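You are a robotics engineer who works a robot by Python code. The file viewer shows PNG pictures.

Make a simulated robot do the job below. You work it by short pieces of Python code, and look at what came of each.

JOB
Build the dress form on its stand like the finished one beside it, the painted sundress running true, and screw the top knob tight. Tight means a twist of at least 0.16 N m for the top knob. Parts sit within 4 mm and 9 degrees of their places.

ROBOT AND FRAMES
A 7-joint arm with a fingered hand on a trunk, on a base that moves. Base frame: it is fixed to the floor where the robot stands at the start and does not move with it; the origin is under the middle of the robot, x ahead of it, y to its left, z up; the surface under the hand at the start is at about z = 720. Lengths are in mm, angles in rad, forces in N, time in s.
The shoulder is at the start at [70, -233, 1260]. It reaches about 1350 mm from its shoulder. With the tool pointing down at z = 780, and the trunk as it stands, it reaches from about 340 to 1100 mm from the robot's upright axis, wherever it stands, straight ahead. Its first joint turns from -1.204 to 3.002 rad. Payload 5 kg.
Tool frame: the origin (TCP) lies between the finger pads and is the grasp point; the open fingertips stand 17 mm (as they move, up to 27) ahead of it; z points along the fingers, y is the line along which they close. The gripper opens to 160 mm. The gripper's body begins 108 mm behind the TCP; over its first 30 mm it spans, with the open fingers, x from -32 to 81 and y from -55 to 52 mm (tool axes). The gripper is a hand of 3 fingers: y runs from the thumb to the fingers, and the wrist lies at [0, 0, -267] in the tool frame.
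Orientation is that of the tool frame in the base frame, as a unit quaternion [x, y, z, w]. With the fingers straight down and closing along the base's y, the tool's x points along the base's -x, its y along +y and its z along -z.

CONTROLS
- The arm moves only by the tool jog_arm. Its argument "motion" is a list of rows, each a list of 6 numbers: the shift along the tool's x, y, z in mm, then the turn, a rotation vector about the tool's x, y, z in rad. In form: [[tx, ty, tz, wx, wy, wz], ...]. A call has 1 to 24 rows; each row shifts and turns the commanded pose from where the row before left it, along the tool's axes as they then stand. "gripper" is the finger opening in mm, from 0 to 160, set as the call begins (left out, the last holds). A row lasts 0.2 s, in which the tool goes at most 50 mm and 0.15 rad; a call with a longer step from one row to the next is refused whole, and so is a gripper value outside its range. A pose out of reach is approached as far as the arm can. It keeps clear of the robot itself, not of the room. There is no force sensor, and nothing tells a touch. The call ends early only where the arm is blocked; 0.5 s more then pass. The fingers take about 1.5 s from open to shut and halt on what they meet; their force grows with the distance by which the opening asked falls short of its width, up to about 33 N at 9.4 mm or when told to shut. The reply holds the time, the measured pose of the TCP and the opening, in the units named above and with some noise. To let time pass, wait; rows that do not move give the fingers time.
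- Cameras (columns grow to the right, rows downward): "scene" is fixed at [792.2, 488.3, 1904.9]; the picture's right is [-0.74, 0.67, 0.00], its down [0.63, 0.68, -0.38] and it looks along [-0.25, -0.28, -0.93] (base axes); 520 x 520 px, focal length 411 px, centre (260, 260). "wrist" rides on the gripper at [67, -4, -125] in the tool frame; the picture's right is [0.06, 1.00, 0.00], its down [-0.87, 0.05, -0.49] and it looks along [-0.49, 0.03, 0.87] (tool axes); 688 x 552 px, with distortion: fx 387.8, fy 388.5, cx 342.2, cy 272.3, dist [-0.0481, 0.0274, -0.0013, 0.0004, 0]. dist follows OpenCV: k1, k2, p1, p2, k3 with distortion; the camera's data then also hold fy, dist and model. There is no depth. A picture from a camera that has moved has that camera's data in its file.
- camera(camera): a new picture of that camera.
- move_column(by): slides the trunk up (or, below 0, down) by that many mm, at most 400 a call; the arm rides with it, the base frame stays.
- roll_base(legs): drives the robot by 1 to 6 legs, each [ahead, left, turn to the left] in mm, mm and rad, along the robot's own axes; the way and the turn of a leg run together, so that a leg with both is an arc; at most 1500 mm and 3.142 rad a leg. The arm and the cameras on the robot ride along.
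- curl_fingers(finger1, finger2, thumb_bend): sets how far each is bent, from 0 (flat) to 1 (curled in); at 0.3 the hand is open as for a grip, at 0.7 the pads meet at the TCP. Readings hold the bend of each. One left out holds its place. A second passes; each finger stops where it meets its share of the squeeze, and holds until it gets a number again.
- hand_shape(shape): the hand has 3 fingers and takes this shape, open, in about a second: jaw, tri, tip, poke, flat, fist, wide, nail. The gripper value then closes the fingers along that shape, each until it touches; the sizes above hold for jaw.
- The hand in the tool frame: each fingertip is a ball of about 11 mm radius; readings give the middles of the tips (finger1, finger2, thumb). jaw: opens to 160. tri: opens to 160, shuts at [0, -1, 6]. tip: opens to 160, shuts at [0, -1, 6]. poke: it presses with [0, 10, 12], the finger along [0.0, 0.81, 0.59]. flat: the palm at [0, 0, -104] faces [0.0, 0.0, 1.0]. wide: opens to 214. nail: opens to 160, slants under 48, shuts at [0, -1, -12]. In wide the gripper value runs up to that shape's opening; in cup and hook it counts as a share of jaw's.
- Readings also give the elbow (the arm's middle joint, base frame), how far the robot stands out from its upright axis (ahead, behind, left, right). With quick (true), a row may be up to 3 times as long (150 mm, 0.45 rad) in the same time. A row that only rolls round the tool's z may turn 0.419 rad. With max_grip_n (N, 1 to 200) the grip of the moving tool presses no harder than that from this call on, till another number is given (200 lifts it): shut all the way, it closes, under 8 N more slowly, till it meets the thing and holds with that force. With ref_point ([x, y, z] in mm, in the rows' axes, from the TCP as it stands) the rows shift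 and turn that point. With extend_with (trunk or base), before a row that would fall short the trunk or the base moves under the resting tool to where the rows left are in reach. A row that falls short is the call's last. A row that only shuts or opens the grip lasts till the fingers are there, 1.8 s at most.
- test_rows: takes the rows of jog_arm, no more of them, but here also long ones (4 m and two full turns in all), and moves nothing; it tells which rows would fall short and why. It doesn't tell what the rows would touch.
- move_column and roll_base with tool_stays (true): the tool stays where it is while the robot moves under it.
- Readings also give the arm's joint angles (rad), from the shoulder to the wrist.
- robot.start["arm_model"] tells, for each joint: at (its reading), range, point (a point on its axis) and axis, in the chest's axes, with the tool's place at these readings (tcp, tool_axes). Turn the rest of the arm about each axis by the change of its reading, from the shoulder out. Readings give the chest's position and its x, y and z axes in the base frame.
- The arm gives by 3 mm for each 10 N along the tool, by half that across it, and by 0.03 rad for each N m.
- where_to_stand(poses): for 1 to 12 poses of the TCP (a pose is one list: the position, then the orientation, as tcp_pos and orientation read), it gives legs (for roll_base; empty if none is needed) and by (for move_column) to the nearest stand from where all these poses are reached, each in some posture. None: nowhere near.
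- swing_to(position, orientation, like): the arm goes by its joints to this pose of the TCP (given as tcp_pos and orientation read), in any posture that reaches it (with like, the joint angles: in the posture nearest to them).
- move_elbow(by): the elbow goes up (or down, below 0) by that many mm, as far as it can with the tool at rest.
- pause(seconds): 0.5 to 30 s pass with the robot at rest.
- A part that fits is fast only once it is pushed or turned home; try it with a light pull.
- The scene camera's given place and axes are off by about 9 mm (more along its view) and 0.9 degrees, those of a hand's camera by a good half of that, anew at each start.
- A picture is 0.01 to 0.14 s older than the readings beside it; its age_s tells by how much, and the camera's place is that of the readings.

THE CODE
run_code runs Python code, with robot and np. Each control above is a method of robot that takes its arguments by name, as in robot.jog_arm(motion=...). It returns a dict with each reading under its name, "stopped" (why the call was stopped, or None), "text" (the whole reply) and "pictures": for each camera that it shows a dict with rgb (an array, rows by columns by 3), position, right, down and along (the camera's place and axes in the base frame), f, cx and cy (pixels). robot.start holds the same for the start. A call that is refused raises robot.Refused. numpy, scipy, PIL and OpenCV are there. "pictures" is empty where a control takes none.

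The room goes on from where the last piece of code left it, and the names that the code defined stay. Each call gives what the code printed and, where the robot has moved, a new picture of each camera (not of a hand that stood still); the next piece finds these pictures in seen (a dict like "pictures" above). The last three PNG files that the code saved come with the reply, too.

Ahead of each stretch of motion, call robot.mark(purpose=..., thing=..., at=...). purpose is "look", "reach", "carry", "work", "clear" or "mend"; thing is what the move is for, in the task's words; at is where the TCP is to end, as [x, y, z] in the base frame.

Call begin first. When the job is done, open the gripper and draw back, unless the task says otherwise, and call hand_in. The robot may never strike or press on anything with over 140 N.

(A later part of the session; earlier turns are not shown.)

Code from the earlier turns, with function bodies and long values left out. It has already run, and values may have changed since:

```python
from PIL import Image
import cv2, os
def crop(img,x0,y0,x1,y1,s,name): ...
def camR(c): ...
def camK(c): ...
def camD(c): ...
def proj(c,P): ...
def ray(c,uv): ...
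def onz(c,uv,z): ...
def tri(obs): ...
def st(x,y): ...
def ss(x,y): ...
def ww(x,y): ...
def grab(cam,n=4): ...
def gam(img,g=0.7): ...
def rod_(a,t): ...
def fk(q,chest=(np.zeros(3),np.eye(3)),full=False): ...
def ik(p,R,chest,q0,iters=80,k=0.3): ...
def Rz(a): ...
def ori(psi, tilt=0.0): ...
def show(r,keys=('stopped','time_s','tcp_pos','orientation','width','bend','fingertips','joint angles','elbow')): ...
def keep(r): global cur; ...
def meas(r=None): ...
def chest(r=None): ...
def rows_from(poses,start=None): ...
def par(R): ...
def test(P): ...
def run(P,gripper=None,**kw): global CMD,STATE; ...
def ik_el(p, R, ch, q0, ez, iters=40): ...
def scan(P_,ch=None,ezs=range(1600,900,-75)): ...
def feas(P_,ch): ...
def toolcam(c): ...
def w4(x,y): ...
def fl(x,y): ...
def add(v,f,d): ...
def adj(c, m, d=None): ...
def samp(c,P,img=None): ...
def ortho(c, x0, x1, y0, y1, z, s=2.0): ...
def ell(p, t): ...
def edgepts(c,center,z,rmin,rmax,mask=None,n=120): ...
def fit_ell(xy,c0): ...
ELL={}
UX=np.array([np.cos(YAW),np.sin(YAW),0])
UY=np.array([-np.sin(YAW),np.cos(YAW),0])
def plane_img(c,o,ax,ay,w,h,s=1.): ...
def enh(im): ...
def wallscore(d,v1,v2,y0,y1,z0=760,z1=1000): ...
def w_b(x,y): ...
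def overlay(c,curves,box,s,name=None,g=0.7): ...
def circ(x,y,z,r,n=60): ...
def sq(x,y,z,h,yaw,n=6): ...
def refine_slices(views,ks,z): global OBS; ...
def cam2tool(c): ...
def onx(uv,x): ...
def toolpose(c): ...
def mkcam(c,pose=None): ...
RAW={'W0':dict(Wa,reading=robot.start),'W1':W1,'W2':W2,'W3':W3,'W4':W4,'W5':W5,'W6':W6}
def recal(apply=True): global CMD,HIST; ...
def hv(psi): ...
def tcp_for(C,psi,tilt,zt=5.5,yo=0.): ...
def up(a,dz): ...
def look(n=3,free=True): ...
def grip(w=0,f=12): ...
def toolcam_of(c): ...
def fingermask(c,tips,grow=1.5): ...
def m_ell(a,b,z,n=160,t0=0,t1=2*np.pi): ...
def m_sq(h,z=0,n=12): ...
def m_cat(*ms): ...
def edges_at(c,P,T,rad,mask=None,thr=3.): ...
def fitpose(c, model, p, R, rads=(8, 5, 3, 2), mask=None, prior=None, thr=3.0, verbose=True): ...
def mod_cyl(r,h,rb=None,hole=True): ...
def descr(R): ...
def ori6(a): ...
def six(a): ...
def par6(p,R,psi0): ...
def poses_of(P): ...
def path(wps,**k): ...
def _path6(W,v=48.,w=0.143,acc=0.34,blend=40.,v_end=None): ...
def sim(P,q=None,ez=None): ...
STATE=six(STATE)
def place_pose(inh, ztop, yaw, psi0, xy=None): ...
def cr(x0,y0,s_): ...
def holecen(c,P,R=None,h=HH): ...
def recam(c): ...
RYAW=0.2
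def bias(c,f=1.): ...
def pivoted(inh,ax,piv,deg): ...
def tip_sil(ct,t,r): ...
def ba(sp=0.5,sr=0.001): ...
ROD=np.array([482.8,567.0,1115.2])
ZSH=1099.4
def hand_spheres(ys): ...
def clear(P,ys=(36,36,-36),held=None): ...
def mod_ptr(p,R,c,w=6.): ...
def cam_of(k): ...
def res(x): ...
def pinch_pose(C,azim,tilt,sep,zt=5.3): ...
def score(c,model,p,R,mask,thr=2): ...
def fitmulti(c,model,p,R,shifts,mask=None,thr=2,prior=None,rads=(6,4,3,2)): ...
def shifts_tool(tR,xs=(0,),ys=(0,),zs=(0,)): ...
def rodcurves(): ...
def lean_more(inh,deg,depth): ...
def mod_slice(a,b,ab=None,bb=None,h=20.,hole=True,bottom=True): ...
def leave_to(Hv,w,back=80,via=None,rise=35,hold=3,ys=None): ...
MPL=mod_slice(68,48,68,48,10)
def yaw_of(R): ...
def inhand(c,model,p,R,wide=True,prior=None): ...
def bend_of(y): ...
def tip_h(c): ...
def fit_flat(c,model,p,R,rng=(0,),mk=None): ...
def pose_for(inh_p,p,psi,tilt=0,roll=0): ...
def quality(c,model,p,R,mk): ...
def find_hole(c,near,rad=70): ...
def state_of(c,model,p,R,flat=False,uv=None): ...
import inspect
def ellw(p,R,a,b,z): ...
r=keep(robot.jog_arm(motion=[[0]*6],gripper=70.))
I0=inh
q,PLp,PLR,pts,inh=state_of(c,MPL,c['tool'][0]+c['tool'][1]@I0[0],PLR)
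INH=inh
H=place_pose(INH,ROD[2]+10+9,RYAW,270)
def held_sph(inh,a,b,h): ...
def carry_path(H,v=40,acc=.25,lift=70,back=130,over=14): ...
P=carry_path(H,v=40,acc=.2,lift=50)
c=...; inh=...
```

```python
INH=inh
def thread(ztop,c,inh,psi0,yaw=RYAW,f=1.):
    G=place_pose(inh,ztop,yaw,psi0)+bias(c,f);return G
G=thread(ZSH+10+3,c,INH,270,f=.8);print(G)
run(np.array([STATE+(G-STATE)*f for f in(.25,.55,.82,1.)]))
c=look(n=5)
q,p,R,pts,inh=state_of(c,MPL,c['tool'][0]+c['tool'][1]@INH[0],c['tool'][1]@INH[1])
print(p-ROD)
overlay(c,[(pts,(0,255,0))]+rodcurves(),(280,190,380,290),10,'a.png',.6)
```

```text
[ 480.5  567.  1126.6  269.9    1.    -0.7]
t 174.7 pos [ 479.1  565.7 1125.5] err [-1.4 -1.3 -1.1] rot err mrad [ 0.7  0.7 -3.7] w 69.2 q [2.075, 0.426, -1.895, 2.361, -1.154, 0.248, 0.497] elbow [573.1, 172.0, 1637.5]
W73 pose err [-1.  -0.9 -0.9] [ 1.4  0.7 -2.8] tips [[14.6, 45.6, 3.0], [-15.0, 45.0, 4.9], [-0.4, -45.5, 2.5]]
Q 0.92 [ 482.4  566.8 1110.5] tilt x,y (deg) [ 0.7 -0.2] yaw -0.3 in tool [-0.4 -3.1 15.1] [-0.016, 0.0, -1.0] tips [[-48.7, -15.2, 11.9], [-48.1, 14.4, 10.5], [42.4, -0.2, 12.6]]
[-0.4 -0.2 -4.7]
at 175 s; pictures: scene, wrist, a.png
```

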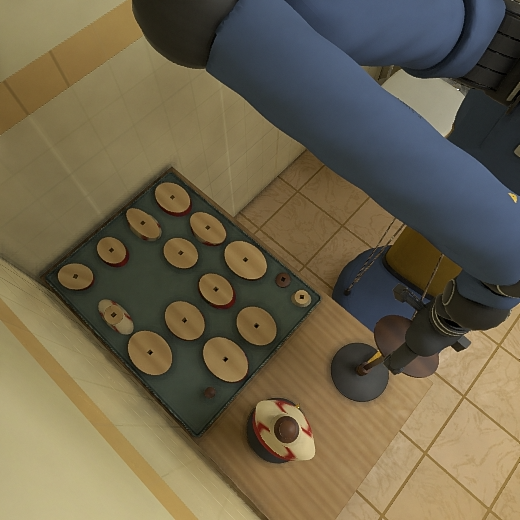

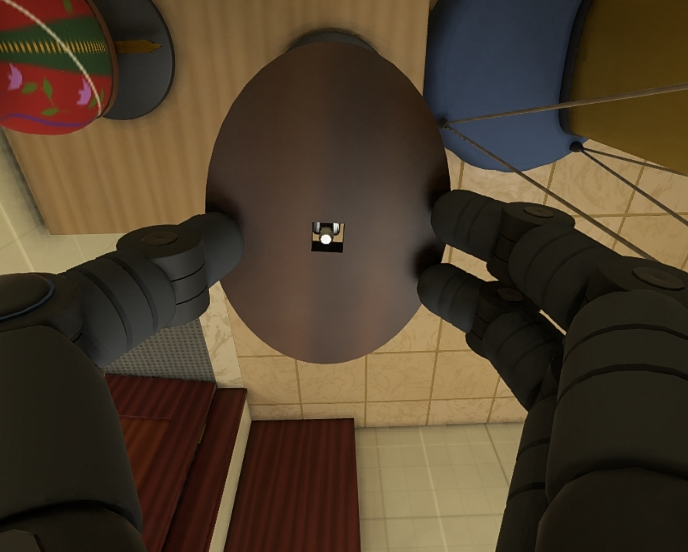

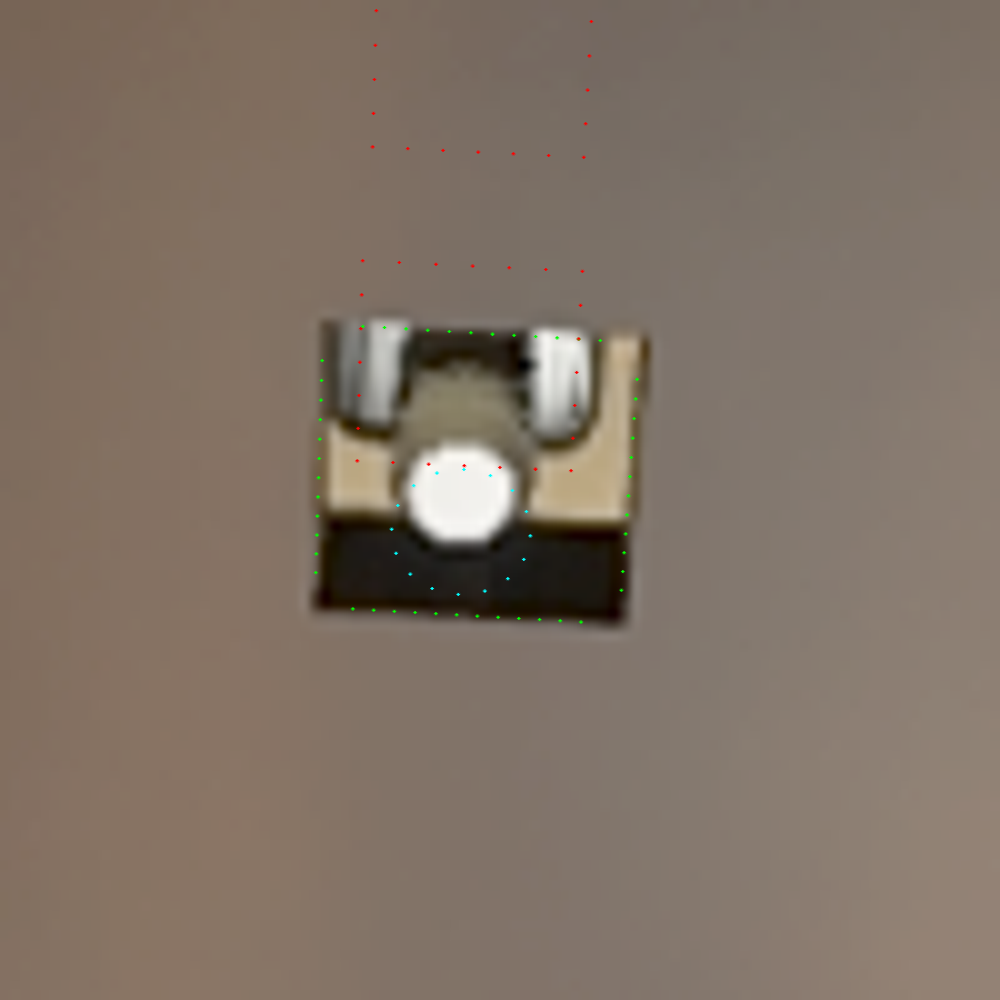

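```python
c=look(n=6,free=False)
r=robot.camera(camera='wrist');print(r['time_s'],r['tcp_pos'],r['pictures']['wrist'].get('age_s'),r.get('chest position'),r.get('robot x, y, heading'))
q,p,R,pts,inh=state_of(c,MPL,c['tool'][0]+c['tool'][1]@INH[0],c['tool'][1]@INH[1])
print(p-ROD)
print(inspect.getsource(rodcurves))
overlay(c,[(pts,(0,255,0))]+rodcurves(),(280,190,380,290),10,'a.png',.6)
def basecirc(): return [(circ(np.r_[ROD[:2],z],r_),(255,0,0)) for z,r_ in((740,65),)]
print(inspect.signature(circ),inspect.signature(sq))
```

```text
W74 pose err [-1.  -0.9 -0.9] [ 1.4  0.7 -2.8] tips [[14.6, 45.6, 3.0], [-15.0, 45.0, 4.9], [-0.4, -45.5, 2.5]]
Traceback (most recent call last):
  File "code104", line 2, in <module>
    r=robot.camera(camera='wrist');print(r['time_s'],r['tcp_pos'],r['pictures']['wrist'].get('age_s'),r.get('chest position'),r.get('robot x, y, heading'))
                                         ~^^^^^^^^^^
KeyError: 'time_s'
at 175 s; pictures: none, as the robot has not moved
```

```python
print({k:v for k,v in r.items() if k!='pictures'},{k:v for k,v in r['pictures']['wrist'].items() if k!='rgb'})
q,p,R,pts,inh=state_of(c,MPL,c['tool'][0]+c['tool'][1]@INH[0],c['tool'][1]@INH[1])
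print(p-ROD)
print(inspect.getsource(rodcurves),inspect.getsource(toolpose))
overlay(c,[(pts,(0,255,0))]+rodcurves(),(280,190,380,290),10,'a.png',.6)
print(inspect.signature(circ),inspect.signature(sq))
print(cur['text'])
```

```text
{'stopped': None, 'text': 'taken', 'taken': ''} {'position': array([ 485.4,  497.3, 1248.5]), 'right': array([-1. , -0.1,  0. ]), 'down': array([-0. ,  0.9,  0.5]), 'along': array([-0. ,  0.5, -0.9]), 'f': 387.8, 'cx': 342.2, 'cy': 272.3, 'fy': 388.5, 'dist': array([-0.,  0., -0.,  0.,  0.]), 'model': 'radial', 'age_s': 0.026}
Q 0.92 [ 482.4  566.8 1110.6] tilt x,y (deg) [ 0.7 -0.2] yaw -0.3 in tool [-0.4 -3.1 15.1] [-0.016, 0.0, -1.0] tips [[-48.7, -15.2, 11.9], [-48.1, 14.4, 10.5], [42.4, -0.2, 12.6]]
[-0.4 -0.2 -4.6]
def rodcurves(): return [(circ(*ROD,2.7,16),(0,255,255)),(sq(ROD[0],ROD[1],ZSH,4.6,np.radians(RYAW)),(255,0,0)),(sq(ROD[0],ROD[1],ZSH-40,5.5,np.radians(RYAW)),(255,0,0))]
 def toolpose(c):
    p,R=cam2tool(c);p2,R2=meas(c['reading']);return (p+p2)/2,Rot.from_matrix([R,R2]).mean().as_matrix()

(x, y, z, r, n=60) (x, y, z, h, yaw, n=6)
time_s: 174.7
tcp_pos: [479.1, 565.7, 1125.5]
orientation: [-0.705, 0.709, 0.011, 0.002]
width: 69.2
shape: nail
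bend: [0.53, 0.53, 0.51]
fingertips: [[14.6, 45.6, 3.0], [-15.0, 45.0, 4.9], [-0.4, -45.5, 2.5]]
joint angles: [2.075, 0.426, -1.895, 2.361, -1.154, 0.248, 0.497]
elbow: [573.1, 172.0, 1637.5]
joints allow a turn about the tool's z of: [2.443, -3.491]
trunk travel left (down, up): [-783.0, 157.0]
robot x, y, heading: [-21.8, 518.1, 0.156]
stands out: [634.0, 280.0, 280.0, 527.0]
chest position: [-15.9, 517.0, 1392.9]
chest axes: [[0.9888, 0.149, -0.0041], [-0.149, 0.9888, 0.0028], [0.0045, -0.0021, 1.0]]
at 175 s; pictures: a.png
```

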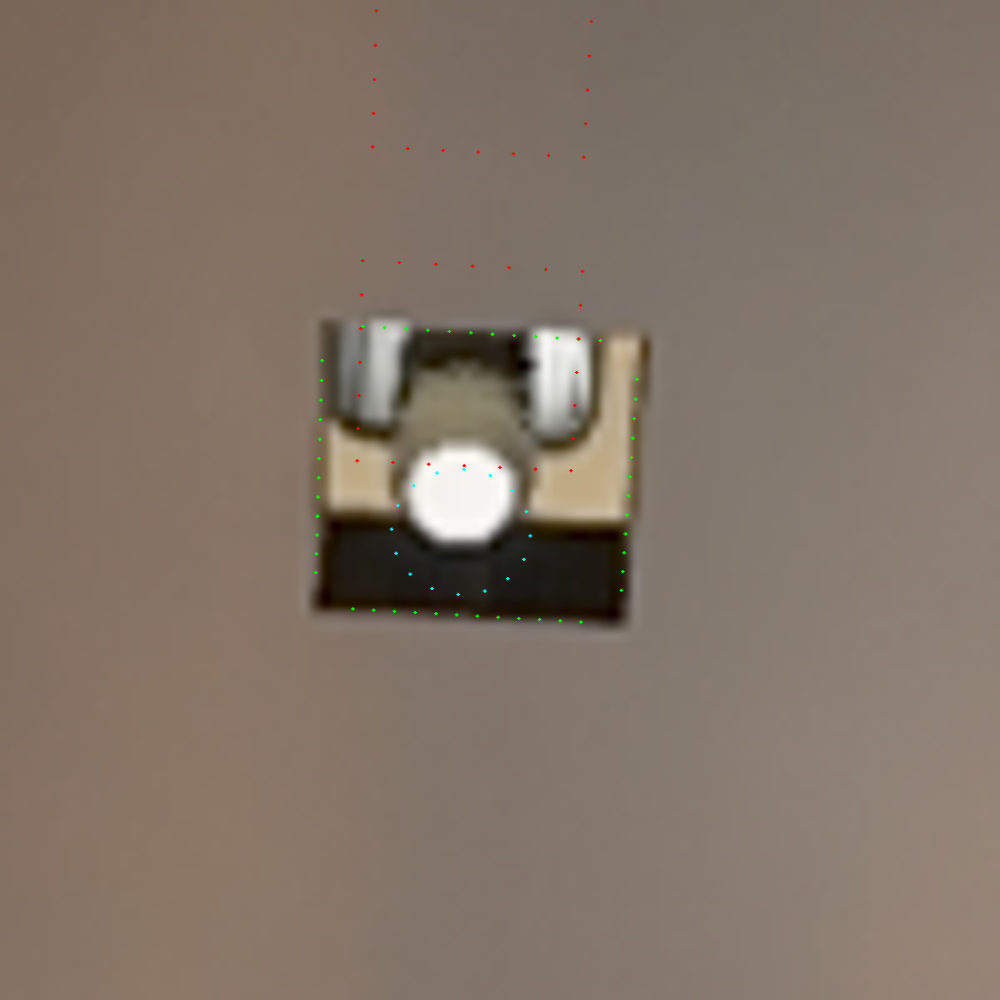

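```python
r=keep(robot.pause(seconds=.5));print(r['time_s'],r['tcp_pos'],r['chest position'])
c=look(n=4,free=False)
q,p,R,pts,inh=state_of(c,MPL,c['tool'][0]+c['tool'][1]@INH[0],c['tool'][1]@INH[1])
print(p-ROD)
overlay(c,[(pts,(0,255,0))]+rodcurves(),(280,190,380,290),10,'a.png',.6)
```

```text
175.2 [479.1, 565.5, 1125.6] [-15.9, 516.9, 1392.9]
W75 pose err [-1.  -1.1 -0.7] [ 1.5  0.6 -2.9] tips [[14.6, 45.6, 3.0], [-15.0, 45.0, 4.9], [-0.4, -45.5, 2.5]]
Q 0.92 [ 482.3  566.6 1110.7] tilt x,y (deg) [ 0.7 -0.2] yaw -0.3 in tool [-0.4 -3.1 15.1] [-0.016, 0.0, -1.0] tips [[-48.7, -15.2, 11.9], [-48.1, 14.4, 10.5], [42.4, -0.2, 12.6]]
[-0.5 -0.4 -4.5]
at 175 s; pictures: scene, wrist, a.png
```

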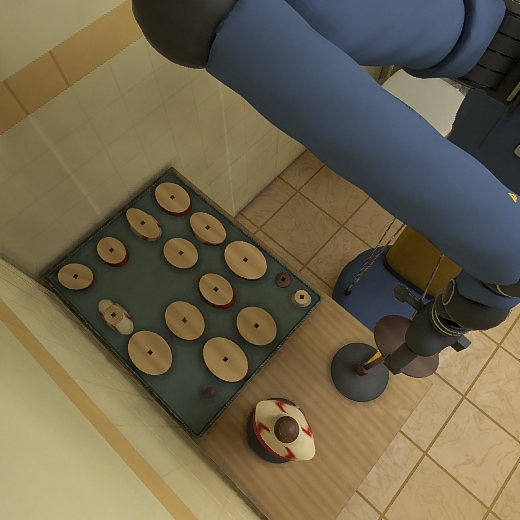

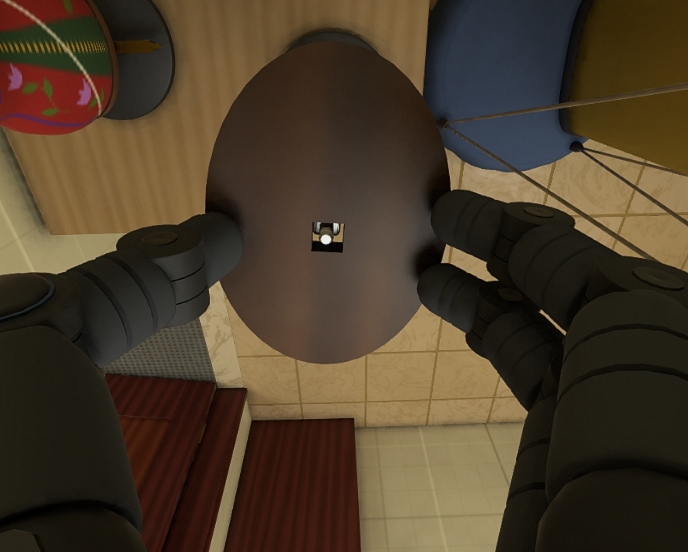

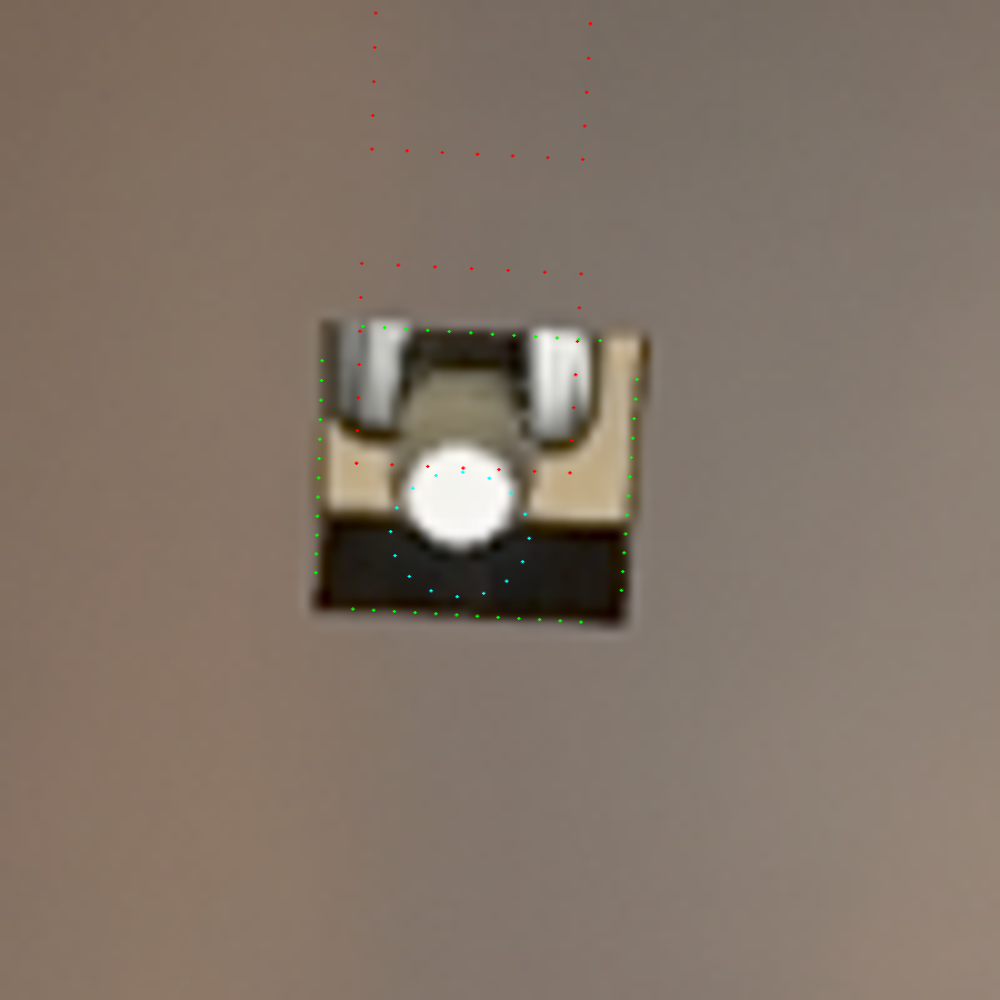

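```python
A=STATE+[.4,-.8,0,0,0,0]
run(np.array([up(A,d) for d in(-.5,-2,-4.5,-8,-13,-19)]))
c=look(n=4,free=False)
q,p,R,pts,inh=state_of(c,MPL,c['tool'][0]+c['tool'][1]@INH[0],c['tool'][1]@INH[1])
print(p-ROD)
overlay(c,[(pts,(0,255,0))]+rodcurves(),(270,190,390,310),8,'a.png',.6)
```

```text
t 176.8 pos [ 480.3  565.6 1108.1] err [-0.6 -0.6  0.5] rot err mrad [ 0.7  0.7 -3.7] w 69.4 q [2.046, 0.422, -1.911, 2.363, -1.152, 0.208, 0.496] elbow [581.3, 174.8, 1623.6]
W76 pose err [-0.3 -1.   0.8] [ 2.   0.  -3.3] tips [[14.9, 44.7, 5.2], [-15.0, 45.0, 4.9], [-0.2, -45.2, 2.6]]
Q 0.84 [ 483.3  565.9 1093.1] tilt x,y (deg) [ 0.3 -2. ] yaw -0.3 in tool [-0.3 -2.9 15.3] [0.016, 0.007, -1.0] tips [[-47.5, -15.1, 10.6], [-47.9, 14.8, 10.5], [42.4, 0.1, 12.4]]
[  0.5  -1.1 -22.1]
at 178 s; pictures: scene, wrist, a.png
```

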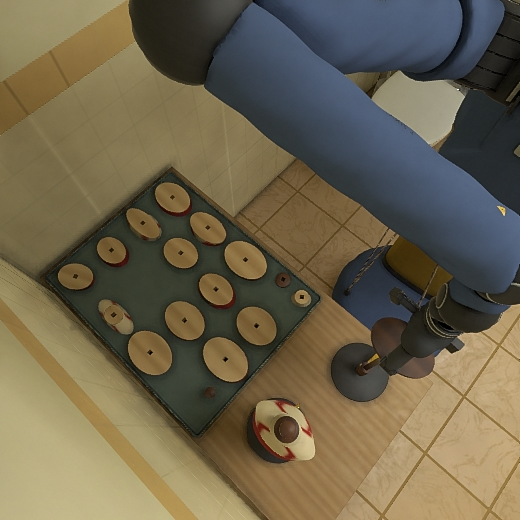

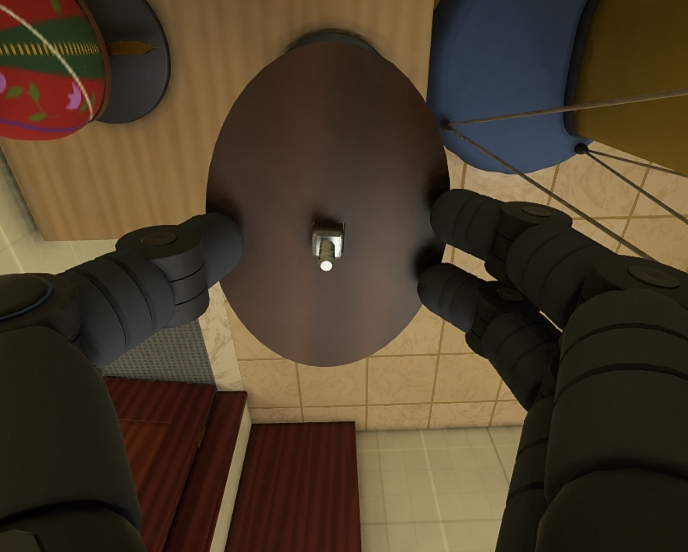

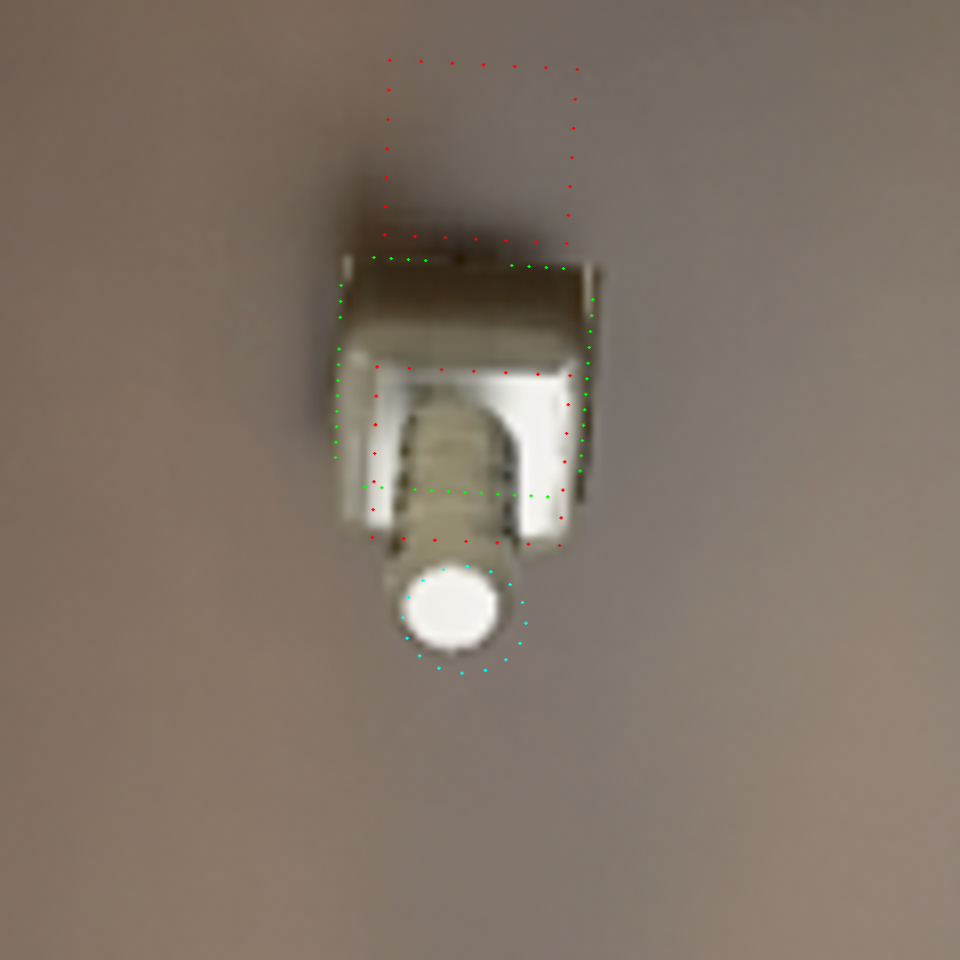

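```python
G=STATE+[-.3,.4,0,0,0,0];G[2]=1020.5
robot.mark(purpose='carry',thing='plate',at=G[:3].tolist())
P=path([STATE,G],v=20,acc=.34)
print(clear(P,(46,46,-46)))
run(P)
c=look(n=3,free=False)
q,p,R,pts,inh=state_of(c,MPL,c['tool'][0]+c['tool'][1]@INH[0],c['tool'][1]@INH[1])
robot.mark(purpose='clear',thing='plate',at=G[:3].tolist())
grip(118,18)
c=look(n=3,free=False)
```

```text
{'rod': (17.5, 6), 'stack': (203.3, 6), 'model': (125.1, 6), 'back': (372.1, 1), 'right': (801.9, 0), 'floor': (277.2, 6)}
t 179.5 pos [ 481.2  565.5 1020.1] err [ 0.6 -1.1 -0.4] rot err mrad [ 0.7  0.7 -3.7] w 69.4 q [1.911, 0.389, -1.995, 2.339, -1.129, 0.031, 0.473] elbow [611.6, 195.1, 1560.4]
W77 pose err [-0.1 -1.  -0.2] [ 1.2  0.1 -3.4] tips [[15.5, 43.4, 5.6], [-14.9, 44.2, 4.8], [-0.2, -45.2, 2.6]]
Q 0.79 [ 483.2  566.2 1004.9] tilt x,y (deg) [-0.8 -2.1] yaw 0.0 in tool [-0.3 -2.8 15.3] [0.019, 0.026, -0.999] tips [[-46.1, -15.3, 11.2], [-46.7, 15.1, 11.5], [42.7, -0.2, 11.6]]
t 181.7 w 115.8 tips [[14.9, 69.1, 6.2], [-14.9, 69.3, 5.8], [-0.2, -69.7, 4.8]] bend [0.41, 0.41, 0.42] None
W78 pose err [-0.3 -0.7 -0.3] [ 1.1  1.  -2.9] tips [[14.9, 69.1, 6.2], [-14.9, 69.3, 5.8], [-0.2, -69.7, 4.8]]
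at 182 s; pictures: scene, wrist
```

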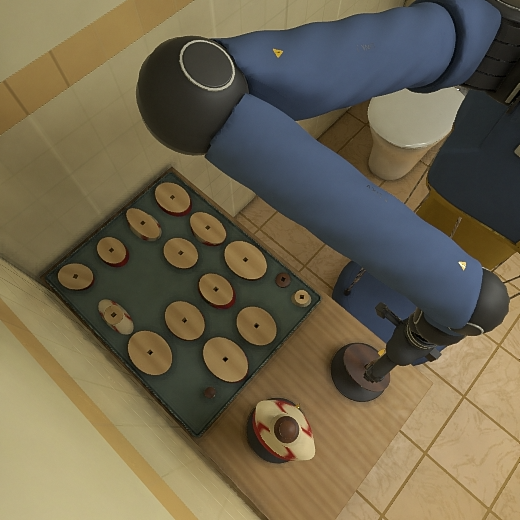

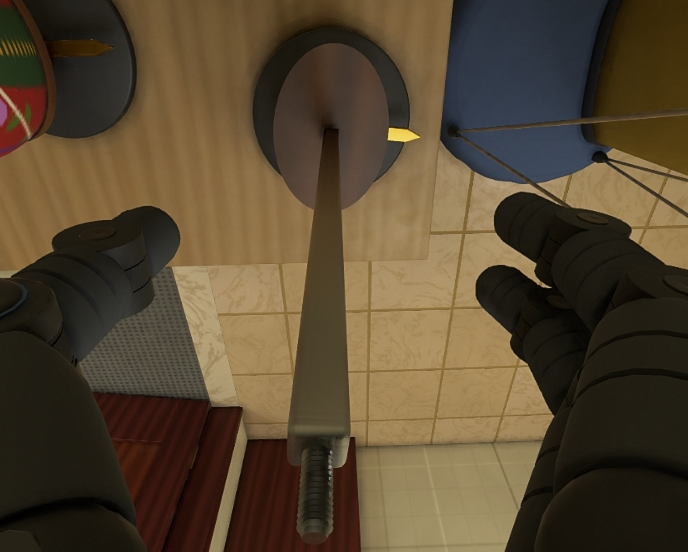

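```python
mk=fingermask(c,cur['fingertips'],0)
M_=mod_slice(68,48,hole=False)
p,R,pts=fitpose(c,M_,np.r_[ROD[:2],810.],Rz(0),rads=(8,5,3,2),mask=mk,thr=2,prior=[.6,.6,10,.1,.1,.1])
print(p,descr(R))
im=overlay(c,[(pts,(0,255,0))],(240,10,440,230),4,'a.png',.6)
STACK=[810,70]
# plan view round slice 13 from several pictures
print({k:v for k,v in ELL.items()} if isinstance(ELL,dict) else ELL)
```

```text
fit n 185 med 0.06 inl 0.98 sd [0.4 0.  1.5 1.3 3.6 0.9]
[483.1 565.9 810.4] tilt x,y (deg) [-3.6  0.9] yaw -1.2
{'12': {'S': array([606.5, 280.8,  62.6,  50.1,   0.1]), 'W0': array([608.6, 280.3,  62.4,  49.9,   0.1]), 'W1': array([608.3, 280.3,  62.2,  49.7,   0.1]), 'W2': array([608.2, 279.9,  62.3,  49.8,   0.1]), 'W3': array([608.9, 280.7,  62.6,  49.9,   0.1])}, '14': {'S': array([733. , 291.7,  71.3,  50.4, -12.5]), 'W0': array([735.3, 291.3,  71. ,  50. ,   0.1]), 'W1': array([734.7, 291.1,  70.8,  49.9,   0.1]), 'W2': array([734.7, 290.8,  70.8,  50. ,   0.1]), 'W3': array([736. , 291.4,  71.1,  50.2,   0.1])}, '13': {'S': array([875.4, 136.3,  71.7,  51.1,  -3. ]), 'W0': array([877.7, 135.7,  71.3,  50.9,   0.1]), 'W1': array([876.7, 135.9,  71.4,  50.7,   0.1]), 'W2': array([876.4, 136. ,  71.1,  50.6,  12.7])}, '9': {'S': array([620.6, 119.4,  57.7,  41.1, -37.6]), 'W0': array([622.7, 118.4,  57.6,  40.8,   6.4]), 'W1': array([622.3, 118.8,  57.5,  40.8,  -9.3]), 'W2': array([622.2, 118.5,  57.4,  40.7,  -9.3])}, '1': {'S': array([ 522.3, -214.6,   66.5,   46.6,    0.1]), 'W4': array([ 523.8, -215.8,   66.6,   46.4,    0.1])}, '4': {'S': array([ 775.4, -193.1,   51.7,   37.4,   -9.3]), 'W4': array([ 777.9, -193.7,   51.4,   37.2,  -40.7])}, '7': {'S': array([ 903.4, -195.1,   54.6,   40.1,    0.5]), 'W4': array([ 905.5, -195.4,   54.2,   39.9,    0.5])}, '5':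 {'S': array([624.7, -42.5,  58.3,  45.1,   0.2]), 'W1': array([626.3, -42.9,  58.3,  44.7,  -9.3]), 'W4': array([626.7, -42.4,  58.4,  44.8,  -9.3])}, '11': {'S': array([747.2, 130.1,  65.6,  47.9,   0.1]), 'W0': array([749.5, 129.2,  65.6,  47.4,   0.1]), 'W1': array([748.7, 129.6,  65.4,  47.3,   0.1])}, '6': {'S': array([494.2, 108.3,  73.4,  52.5, -31.3]), 'W0': array([495.8, 107.5,  73.2,  52.2,   0.1]), 'W1': array([495.9, 108. ,  73.2,  52.1, -31.3]), 'W2': array([495.7, 107.6,  73.1,  52.1,   0.1])}, '3': {'S': array([508.1, -52.9,  68.8,  40.5,   0.1]), 'W4': array([509.3, -53.1,  68.2,  40.7,   0.1])}, '2': {'S': array([ 646.5, -201.6,   72.7,   33.4,    0.1]), 'W4': array([ 637.3, -200.9,   69. ,   44.7,    0.2])}}
at 182 s; pictures: a.png
```

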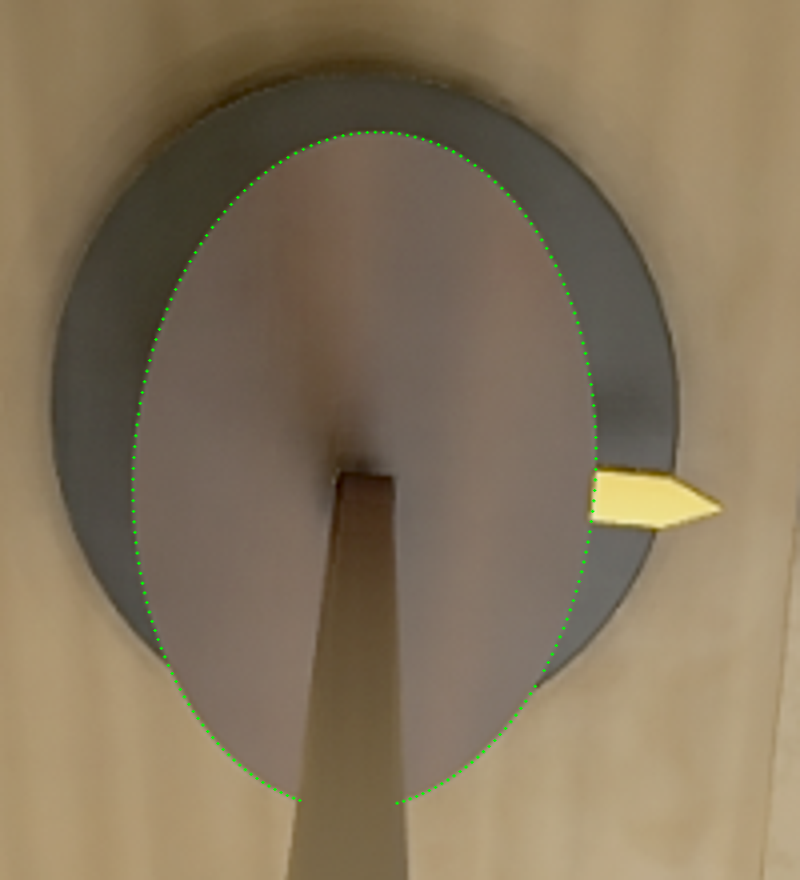

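```python
def uv2xy(u,v,z=0): return u*UX+v*UY+np.array([0,0,z])
ks=[]
for k in RAW:
    try: cc=cam_of(k)
    except Exception as e: continue
    P=np.array([uv2xy(950,57,730),uv2xy(935,57,744),uv2xy(883,57,744)])
    z=(P-cc['position'])@cc['along']
    if z.min()<30: continue
    u=proj(cc,P)
    if (u[:,0]>5).all() and (u[:,0]<683).all() and (u[:,1]>5).all() and (u[:,1]<547).all():
        ks.append(k);print(k,cc['position'].round(0),u.round(0).tolist(),z.round(0))
```

```text
W0 [ 458.  400. 1194.] [[164.0, 380.0], [159.0, 380.0], [150.0, 355.0]] [631. 611. 586.]
W1 [ 459.  397. 1322.] [[190.0, 332.0], [186.0, 330.0], [180.0, 307.0]] [742. 722. 696.]
W2 [ 448.  490. 1323.] [[144.0, 332.0], [138.0, 331.0], [130.0, 308.0]] [744. 725. 699.]
W3 [488. 281. 911.] [[86.0, 245.0], [78.0, 251.0], [58.0, 228.0]] [421. 402. 355.]
W4 [400. -96. 939.] [[539.0, 348.0], [544.0, 353.0], [555.0, 339.0]] [549. 529. 486.]
W5 [383. 180. 937.] [[345.0, 438.0], [343.0, 444.0], [337.0, 429.0]] [548. 528. 490.]
W7 [428. 249. 886.] [[126.0, 388.0], [119.0, 395.0], [108.0, 379.0]] [461. 440. 400.]
W8 [428. 251. 840.] [[109.0, 429.0], [101.0, 439.0], [87.0, 426.0]] [431. 411. 370.]
W9 [427. 249. 887.] [[125.0, 387.0], [118.0, 395.0], [107.0, 379.0]] [461. 441. 400.]
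W15 [781. 311. 896.] [[141.0, 355.0], [116.0, 359.0], [43.0, 304.0]] [249. 229. 197.]
W19 [789. 301. 910.] [[103.0, 340.0], [78.0, 337.0], [24.0, 260.0]] [238. 219. 191.]
W33 [ 399.  575. 1254.] [[101.0, 371.0], [94.0, 370.0], [85.0, 348.0]] [718. 698. 674.]
W34 [ 399.  576. 1208.] [[90.0, 387.0], [82.0, 387.0], [72.0, 364.0]] [682. 662. 638.]
W35 [ 399.  578. 1149.] [[66.0, 413.0], [57.0, 413.0], [45.0, 389.0]] [629. 610. 586.]
W36 [719. 214. 878.] [[109.0, 278.0], [96.0, 283.0], [56.0, 220.0]] [236. 216. 175.]
W37 [717. 215. 835.] [[91.0, 342.0], [74.0, 354.0], [23.0, 301.0]] [213. 193. 152.]
W41 [ 768. -127.  869.] [[106.0, 318.0], [119.0, 333.0], [186.0, 330.0]] [295. 286. 284.]
W42 [ 761. -127.  830.] [[109.0, 369.0], [122.0, 387.0], [191.0, 383.0]] [282. 273. 268.]
W43 [ 762. -126.  831.] [[112.0, 368.0], [125.0, 386.0], [194.0, 382.0]] [282. 273. 268.]
W44 [ 761. -126.  830.] [[108.0, 371.0], [121.0, 388.0], [190.0, 384.0]] [281. 272. 267.]
W45 [ 759. -123.  829.] [[105.0, 371.0], [118.0, 389.0], [188.0, 384.0]] [279. 269. 265.]
W46 [ 756. -123.  830.] [[99.0, 372.0], [112.0, 390.0], [182.0, 385.0]] [278. 269. 264.]
W47 [ 757. -122.  835.] [[103.0, 361.0], [116.0, 378.0], [185.0, 375.0]] [281. 272. 267.]
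W48 [ 757. -123.  849.] [[108.0, 347.0], [122.0, 364.0], [188.0, 359.0]] [289. 280. 275.]
at 182 s; pictures: none, as the robot has not moved
```

```python
def line(u,z,v0=-20,v1=260): return np.array([uv2xy(u,v,z) for v in np.linspace(v0,v1,40)])
cv=[(line(950,724),(255,0,0)),(line(950,734),(255,255,0)),(line(958,734),(0,255,255))]
a=overlay(cam_of('W15'),cv,(0,270,340,420),4,None,.5)
b=overlay(cam_of('W36'),cv,(0,200,340,340),4,None,.5)
d=overlay(cam_of('W41'),cv,(20,250,360,430),4,None,.5)
Image.fromarray(np.vstack([a,d])).save('a.png')
e=overlay(cam_of('W29'),[(line(950,724,150,300),(255,0,0)),(line(950,734,150,300),(255,255,0)),(line(958,734,150,300),(0,255,255))],(200,300,540,450),4,None,.5)
f=overlay(cam_of('W57'),cv,(0,300,340,552),4,None,.5)
Image.fromarray(np.vstack([e,b])).save('b.png')
```

```text
at 182 s; pictures: a.png, b.png
```

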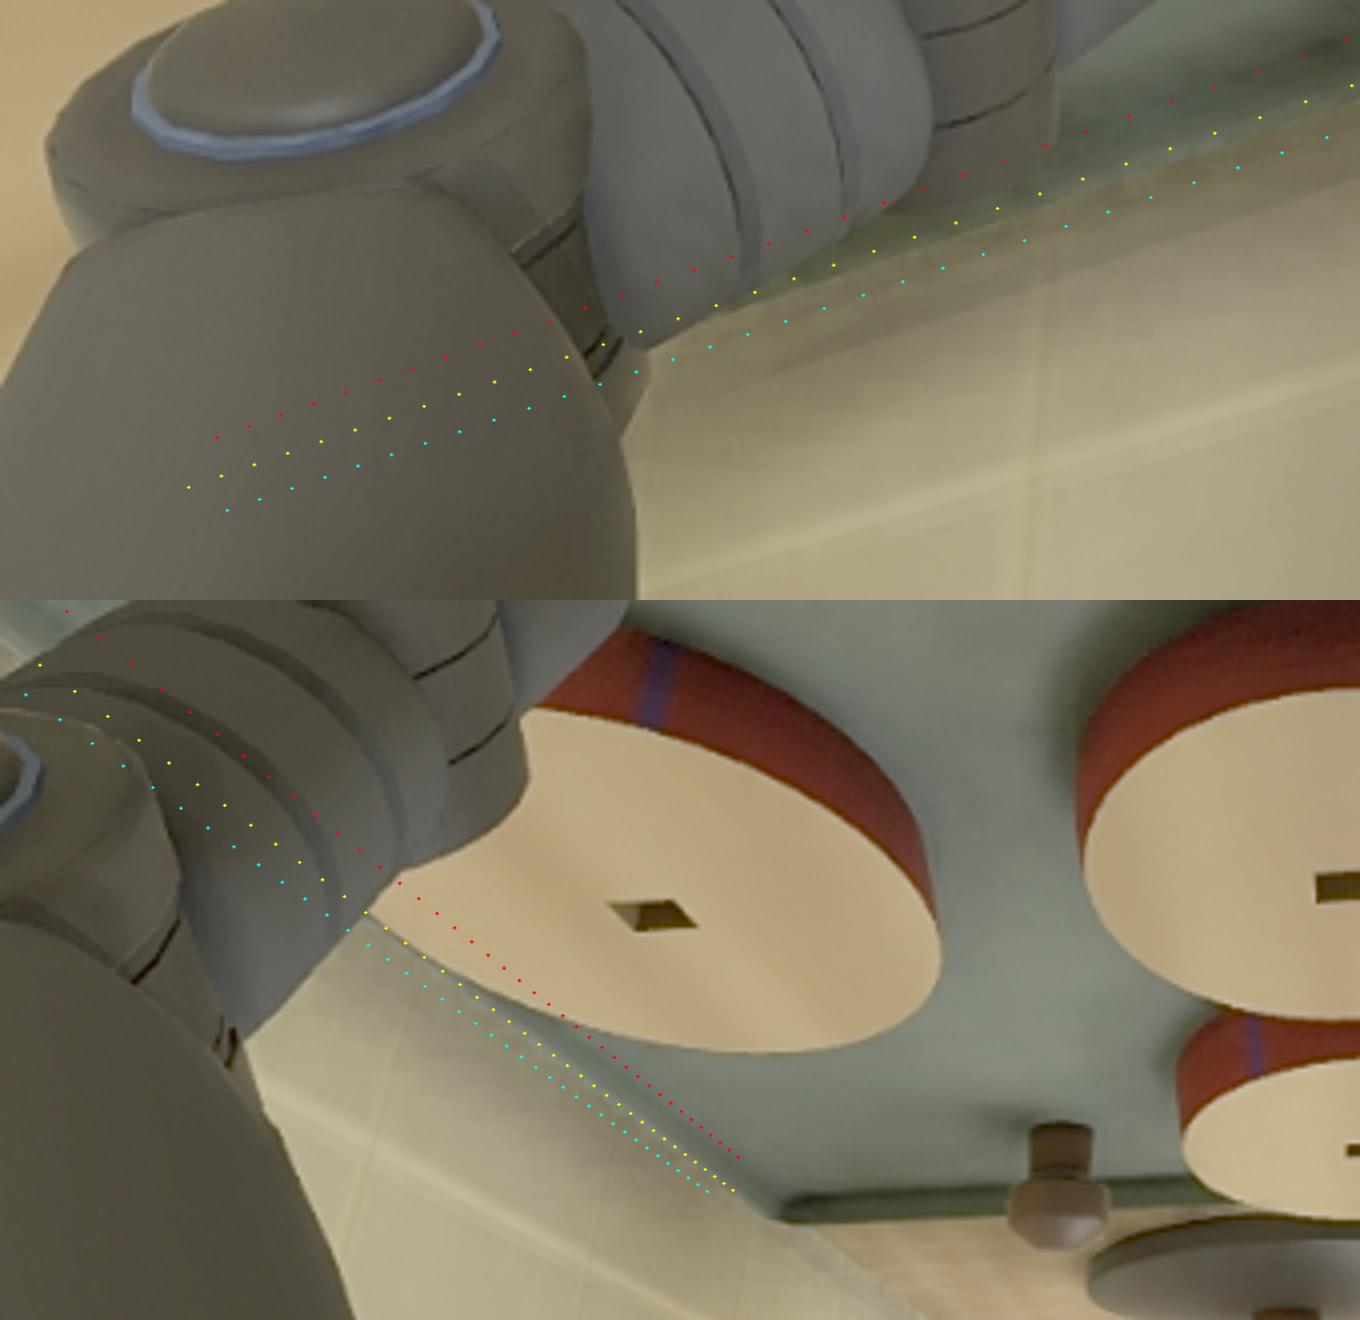

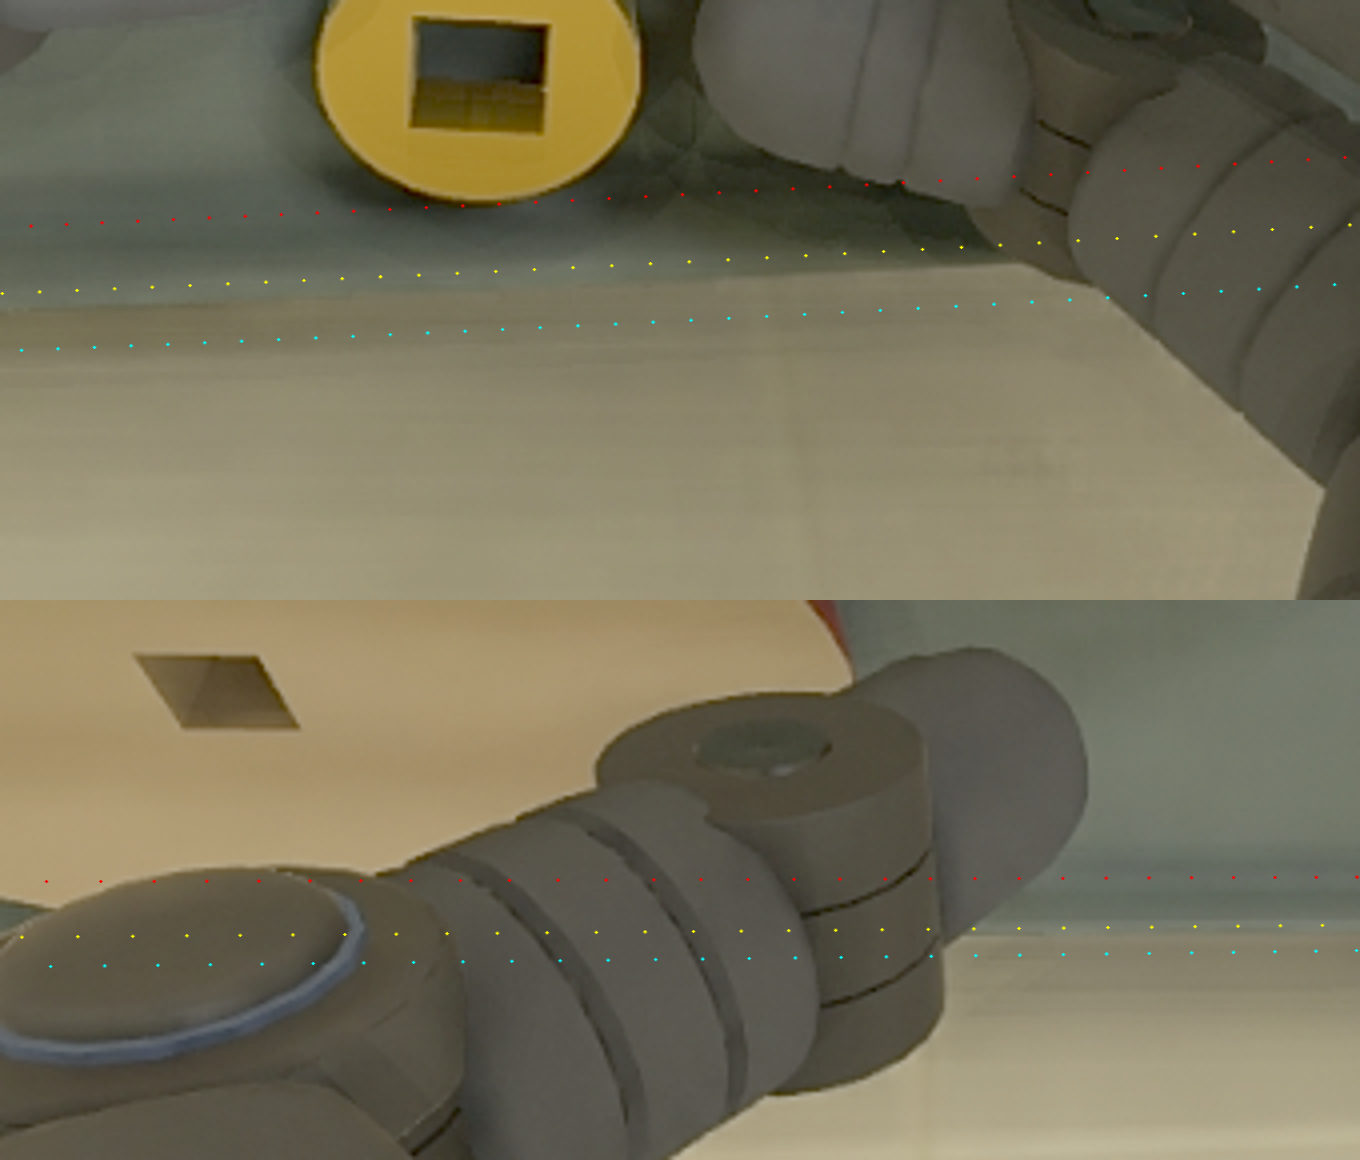

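```python
SLC={ # top a,b ; bottom a,b ; centre ; yaw ; flip
'13':(71.4,50.75,68,48,(876.5,136),5,True),'6':(73.15,52.1,71.4,50.75,(495.7,107.8),5,True),'14':(70.85,50,73.15,52.1,(735,291),5,False),
'1':(66.5,46.35,70.85,50,(523.5,-215.5),5,False),'9':(57.5,40.75,66.5,46.35,(622.3,118.6),5,True),'4':(51.5,37.25,57.5,40.75,(777.5,-193.5),5,False),
'7':(54.25,40,51.5,37.25,(905,-195.3),31,False),'5':(58.35,44.75,54.25,40,(626.5,-42.6),8.5,False),'12':(62.25,49.75,58.35,44.75,(608.3,280.2),5,False),
'11':(65.5,47.4,62.25,49.75,(748.8,129.5),5,False),'3':(68.2,40.65,65.5,47.4,(509.3,-53.1),5,None),'2':(71,32,68.2,40.65,(648,-203),5,None)}
def mod_of(k,bottom=False):
    a,b,ab,bb=SLC[k][:4];return mod_slice(a,b,ab,bb,bottom=bottom)
Hv=np.r_[uv2xy(883.5,57.6,785),95,0,0]
h=hv(270)
wps=[STATE,STATE+np.r_[h*75+[0,0,25],0,0,0],np.r_[600,330,990,215,0,0],np.r_[Hv[:2]+[-40,12],850,105,0,0],Hv]
P=path(wps,blend=[45,120,55],w=.143)
print(len(P),clear(P,(65,65,-65)),test(P)['text'])
```

```text
25 {'rod': (14.2, 0), 'stack': (190.6, 6), 'model': (98.5, 11), 'back': (11.7, 24), 'right': (383.6, 24), 'floor': (41.3, 24)} every row is in reach
fingertips at the last pose, as now bent (base frame): [[942.0, 157.0, 780.0], [945.0, 127.0, 780.0], [805.0, 129.0, 781.0]]
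at 182 s; pictures: scene, wrist
```

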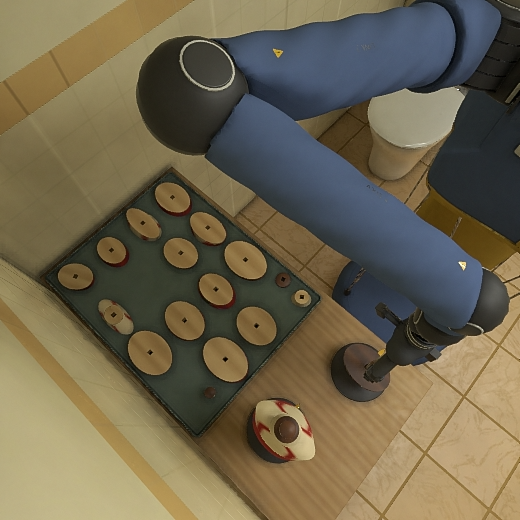

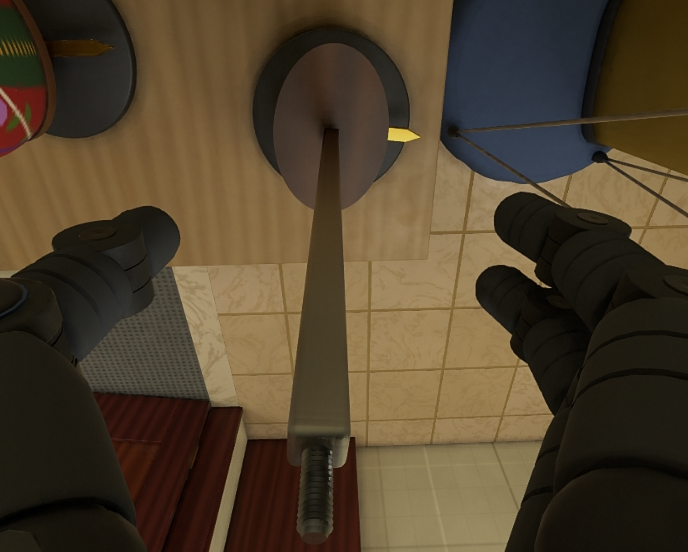

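```python
wps=[STATE,STATE+np.r_[h*75+[0,0,25],-12,0,0],np.r_[600,330,990,200,0,0],np.r_[Hv[:2]+[-40,12],850,108,0,0],Hv]
P=path(wps,blend=[45,120,55],w=.145)
cl=clear(P,(65,65,-65));t=test(P)['text'];print(len(P),cl,t)
if len(P)<=24 and 'every row' in t and min(v[0] for v in cl.values())>8:
    robot.mark(purpose='reach',thing='slice 1 (lowest)',at=Hv[:3].tolist())
    run(P,gripper=107,max_grip_n=14)
    c=look()
    q,p,R,pts,inh=state_of(c,mod_of('13'),np.r_[SLC['13'][4],744.],Rz(np.radians(5)),flat=True)
    print('u,v',p@UX,p@UY)
    overlay(c,[(pts,(0,255,0)),(line(950,724,-20,200),(255,0,0)),(line(950,734,-20,200),(255,255,0))],(0,0,688,552),2,'a.png',.6)
```

```text
24 {'rod': (14.1, 0), 'stack': (189.1, 6), 'model': (93.5, 11), 'back': (11.7, 23), 'right': (383.6, 23), 'floor': (41.3, 23)} every row is in reach
fingertips at the last pose, as now bent (base frame): [[942.0, 157.0, 781.0], [945.0, 127.0, 781.0], [805.0, 129.0, 781.0]]
t 187.6 pos [875.7 134.9 785.6] err [ 0.8 -1.   0.6] rot err mrad [ 1.5 -1.4  6.1] w 106.1 q [1.52, 0.831, -2.075, 1.302, -1.035, 0.098, 2.138] elbow [536.1, -29.0, 1364.4]
W79 pose err [ 0.3 -1.2  1.2] [ 0.6 -0.3  5.8] tips [[15.0, 64.1, 6.1], [-15.8, 64.0, 6.5], [0.0, -64.8, 5.5]]
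Q 0.99 [876.4 134.2 742.4] tilt x,y (deg) [-0.   0.1] yaw 5.2 in tool [-0.6  1.1 43.7] [0.003, 0.0, -1.0] tips [[63.0, 15.7, 37.7], [62.9, -15.1, 37.2], [-65.9, 0.4, 38.2]]
u,v 884.819133463639 55.765402948270896
at 188 s; pictures: scene, wrist, a.png
```

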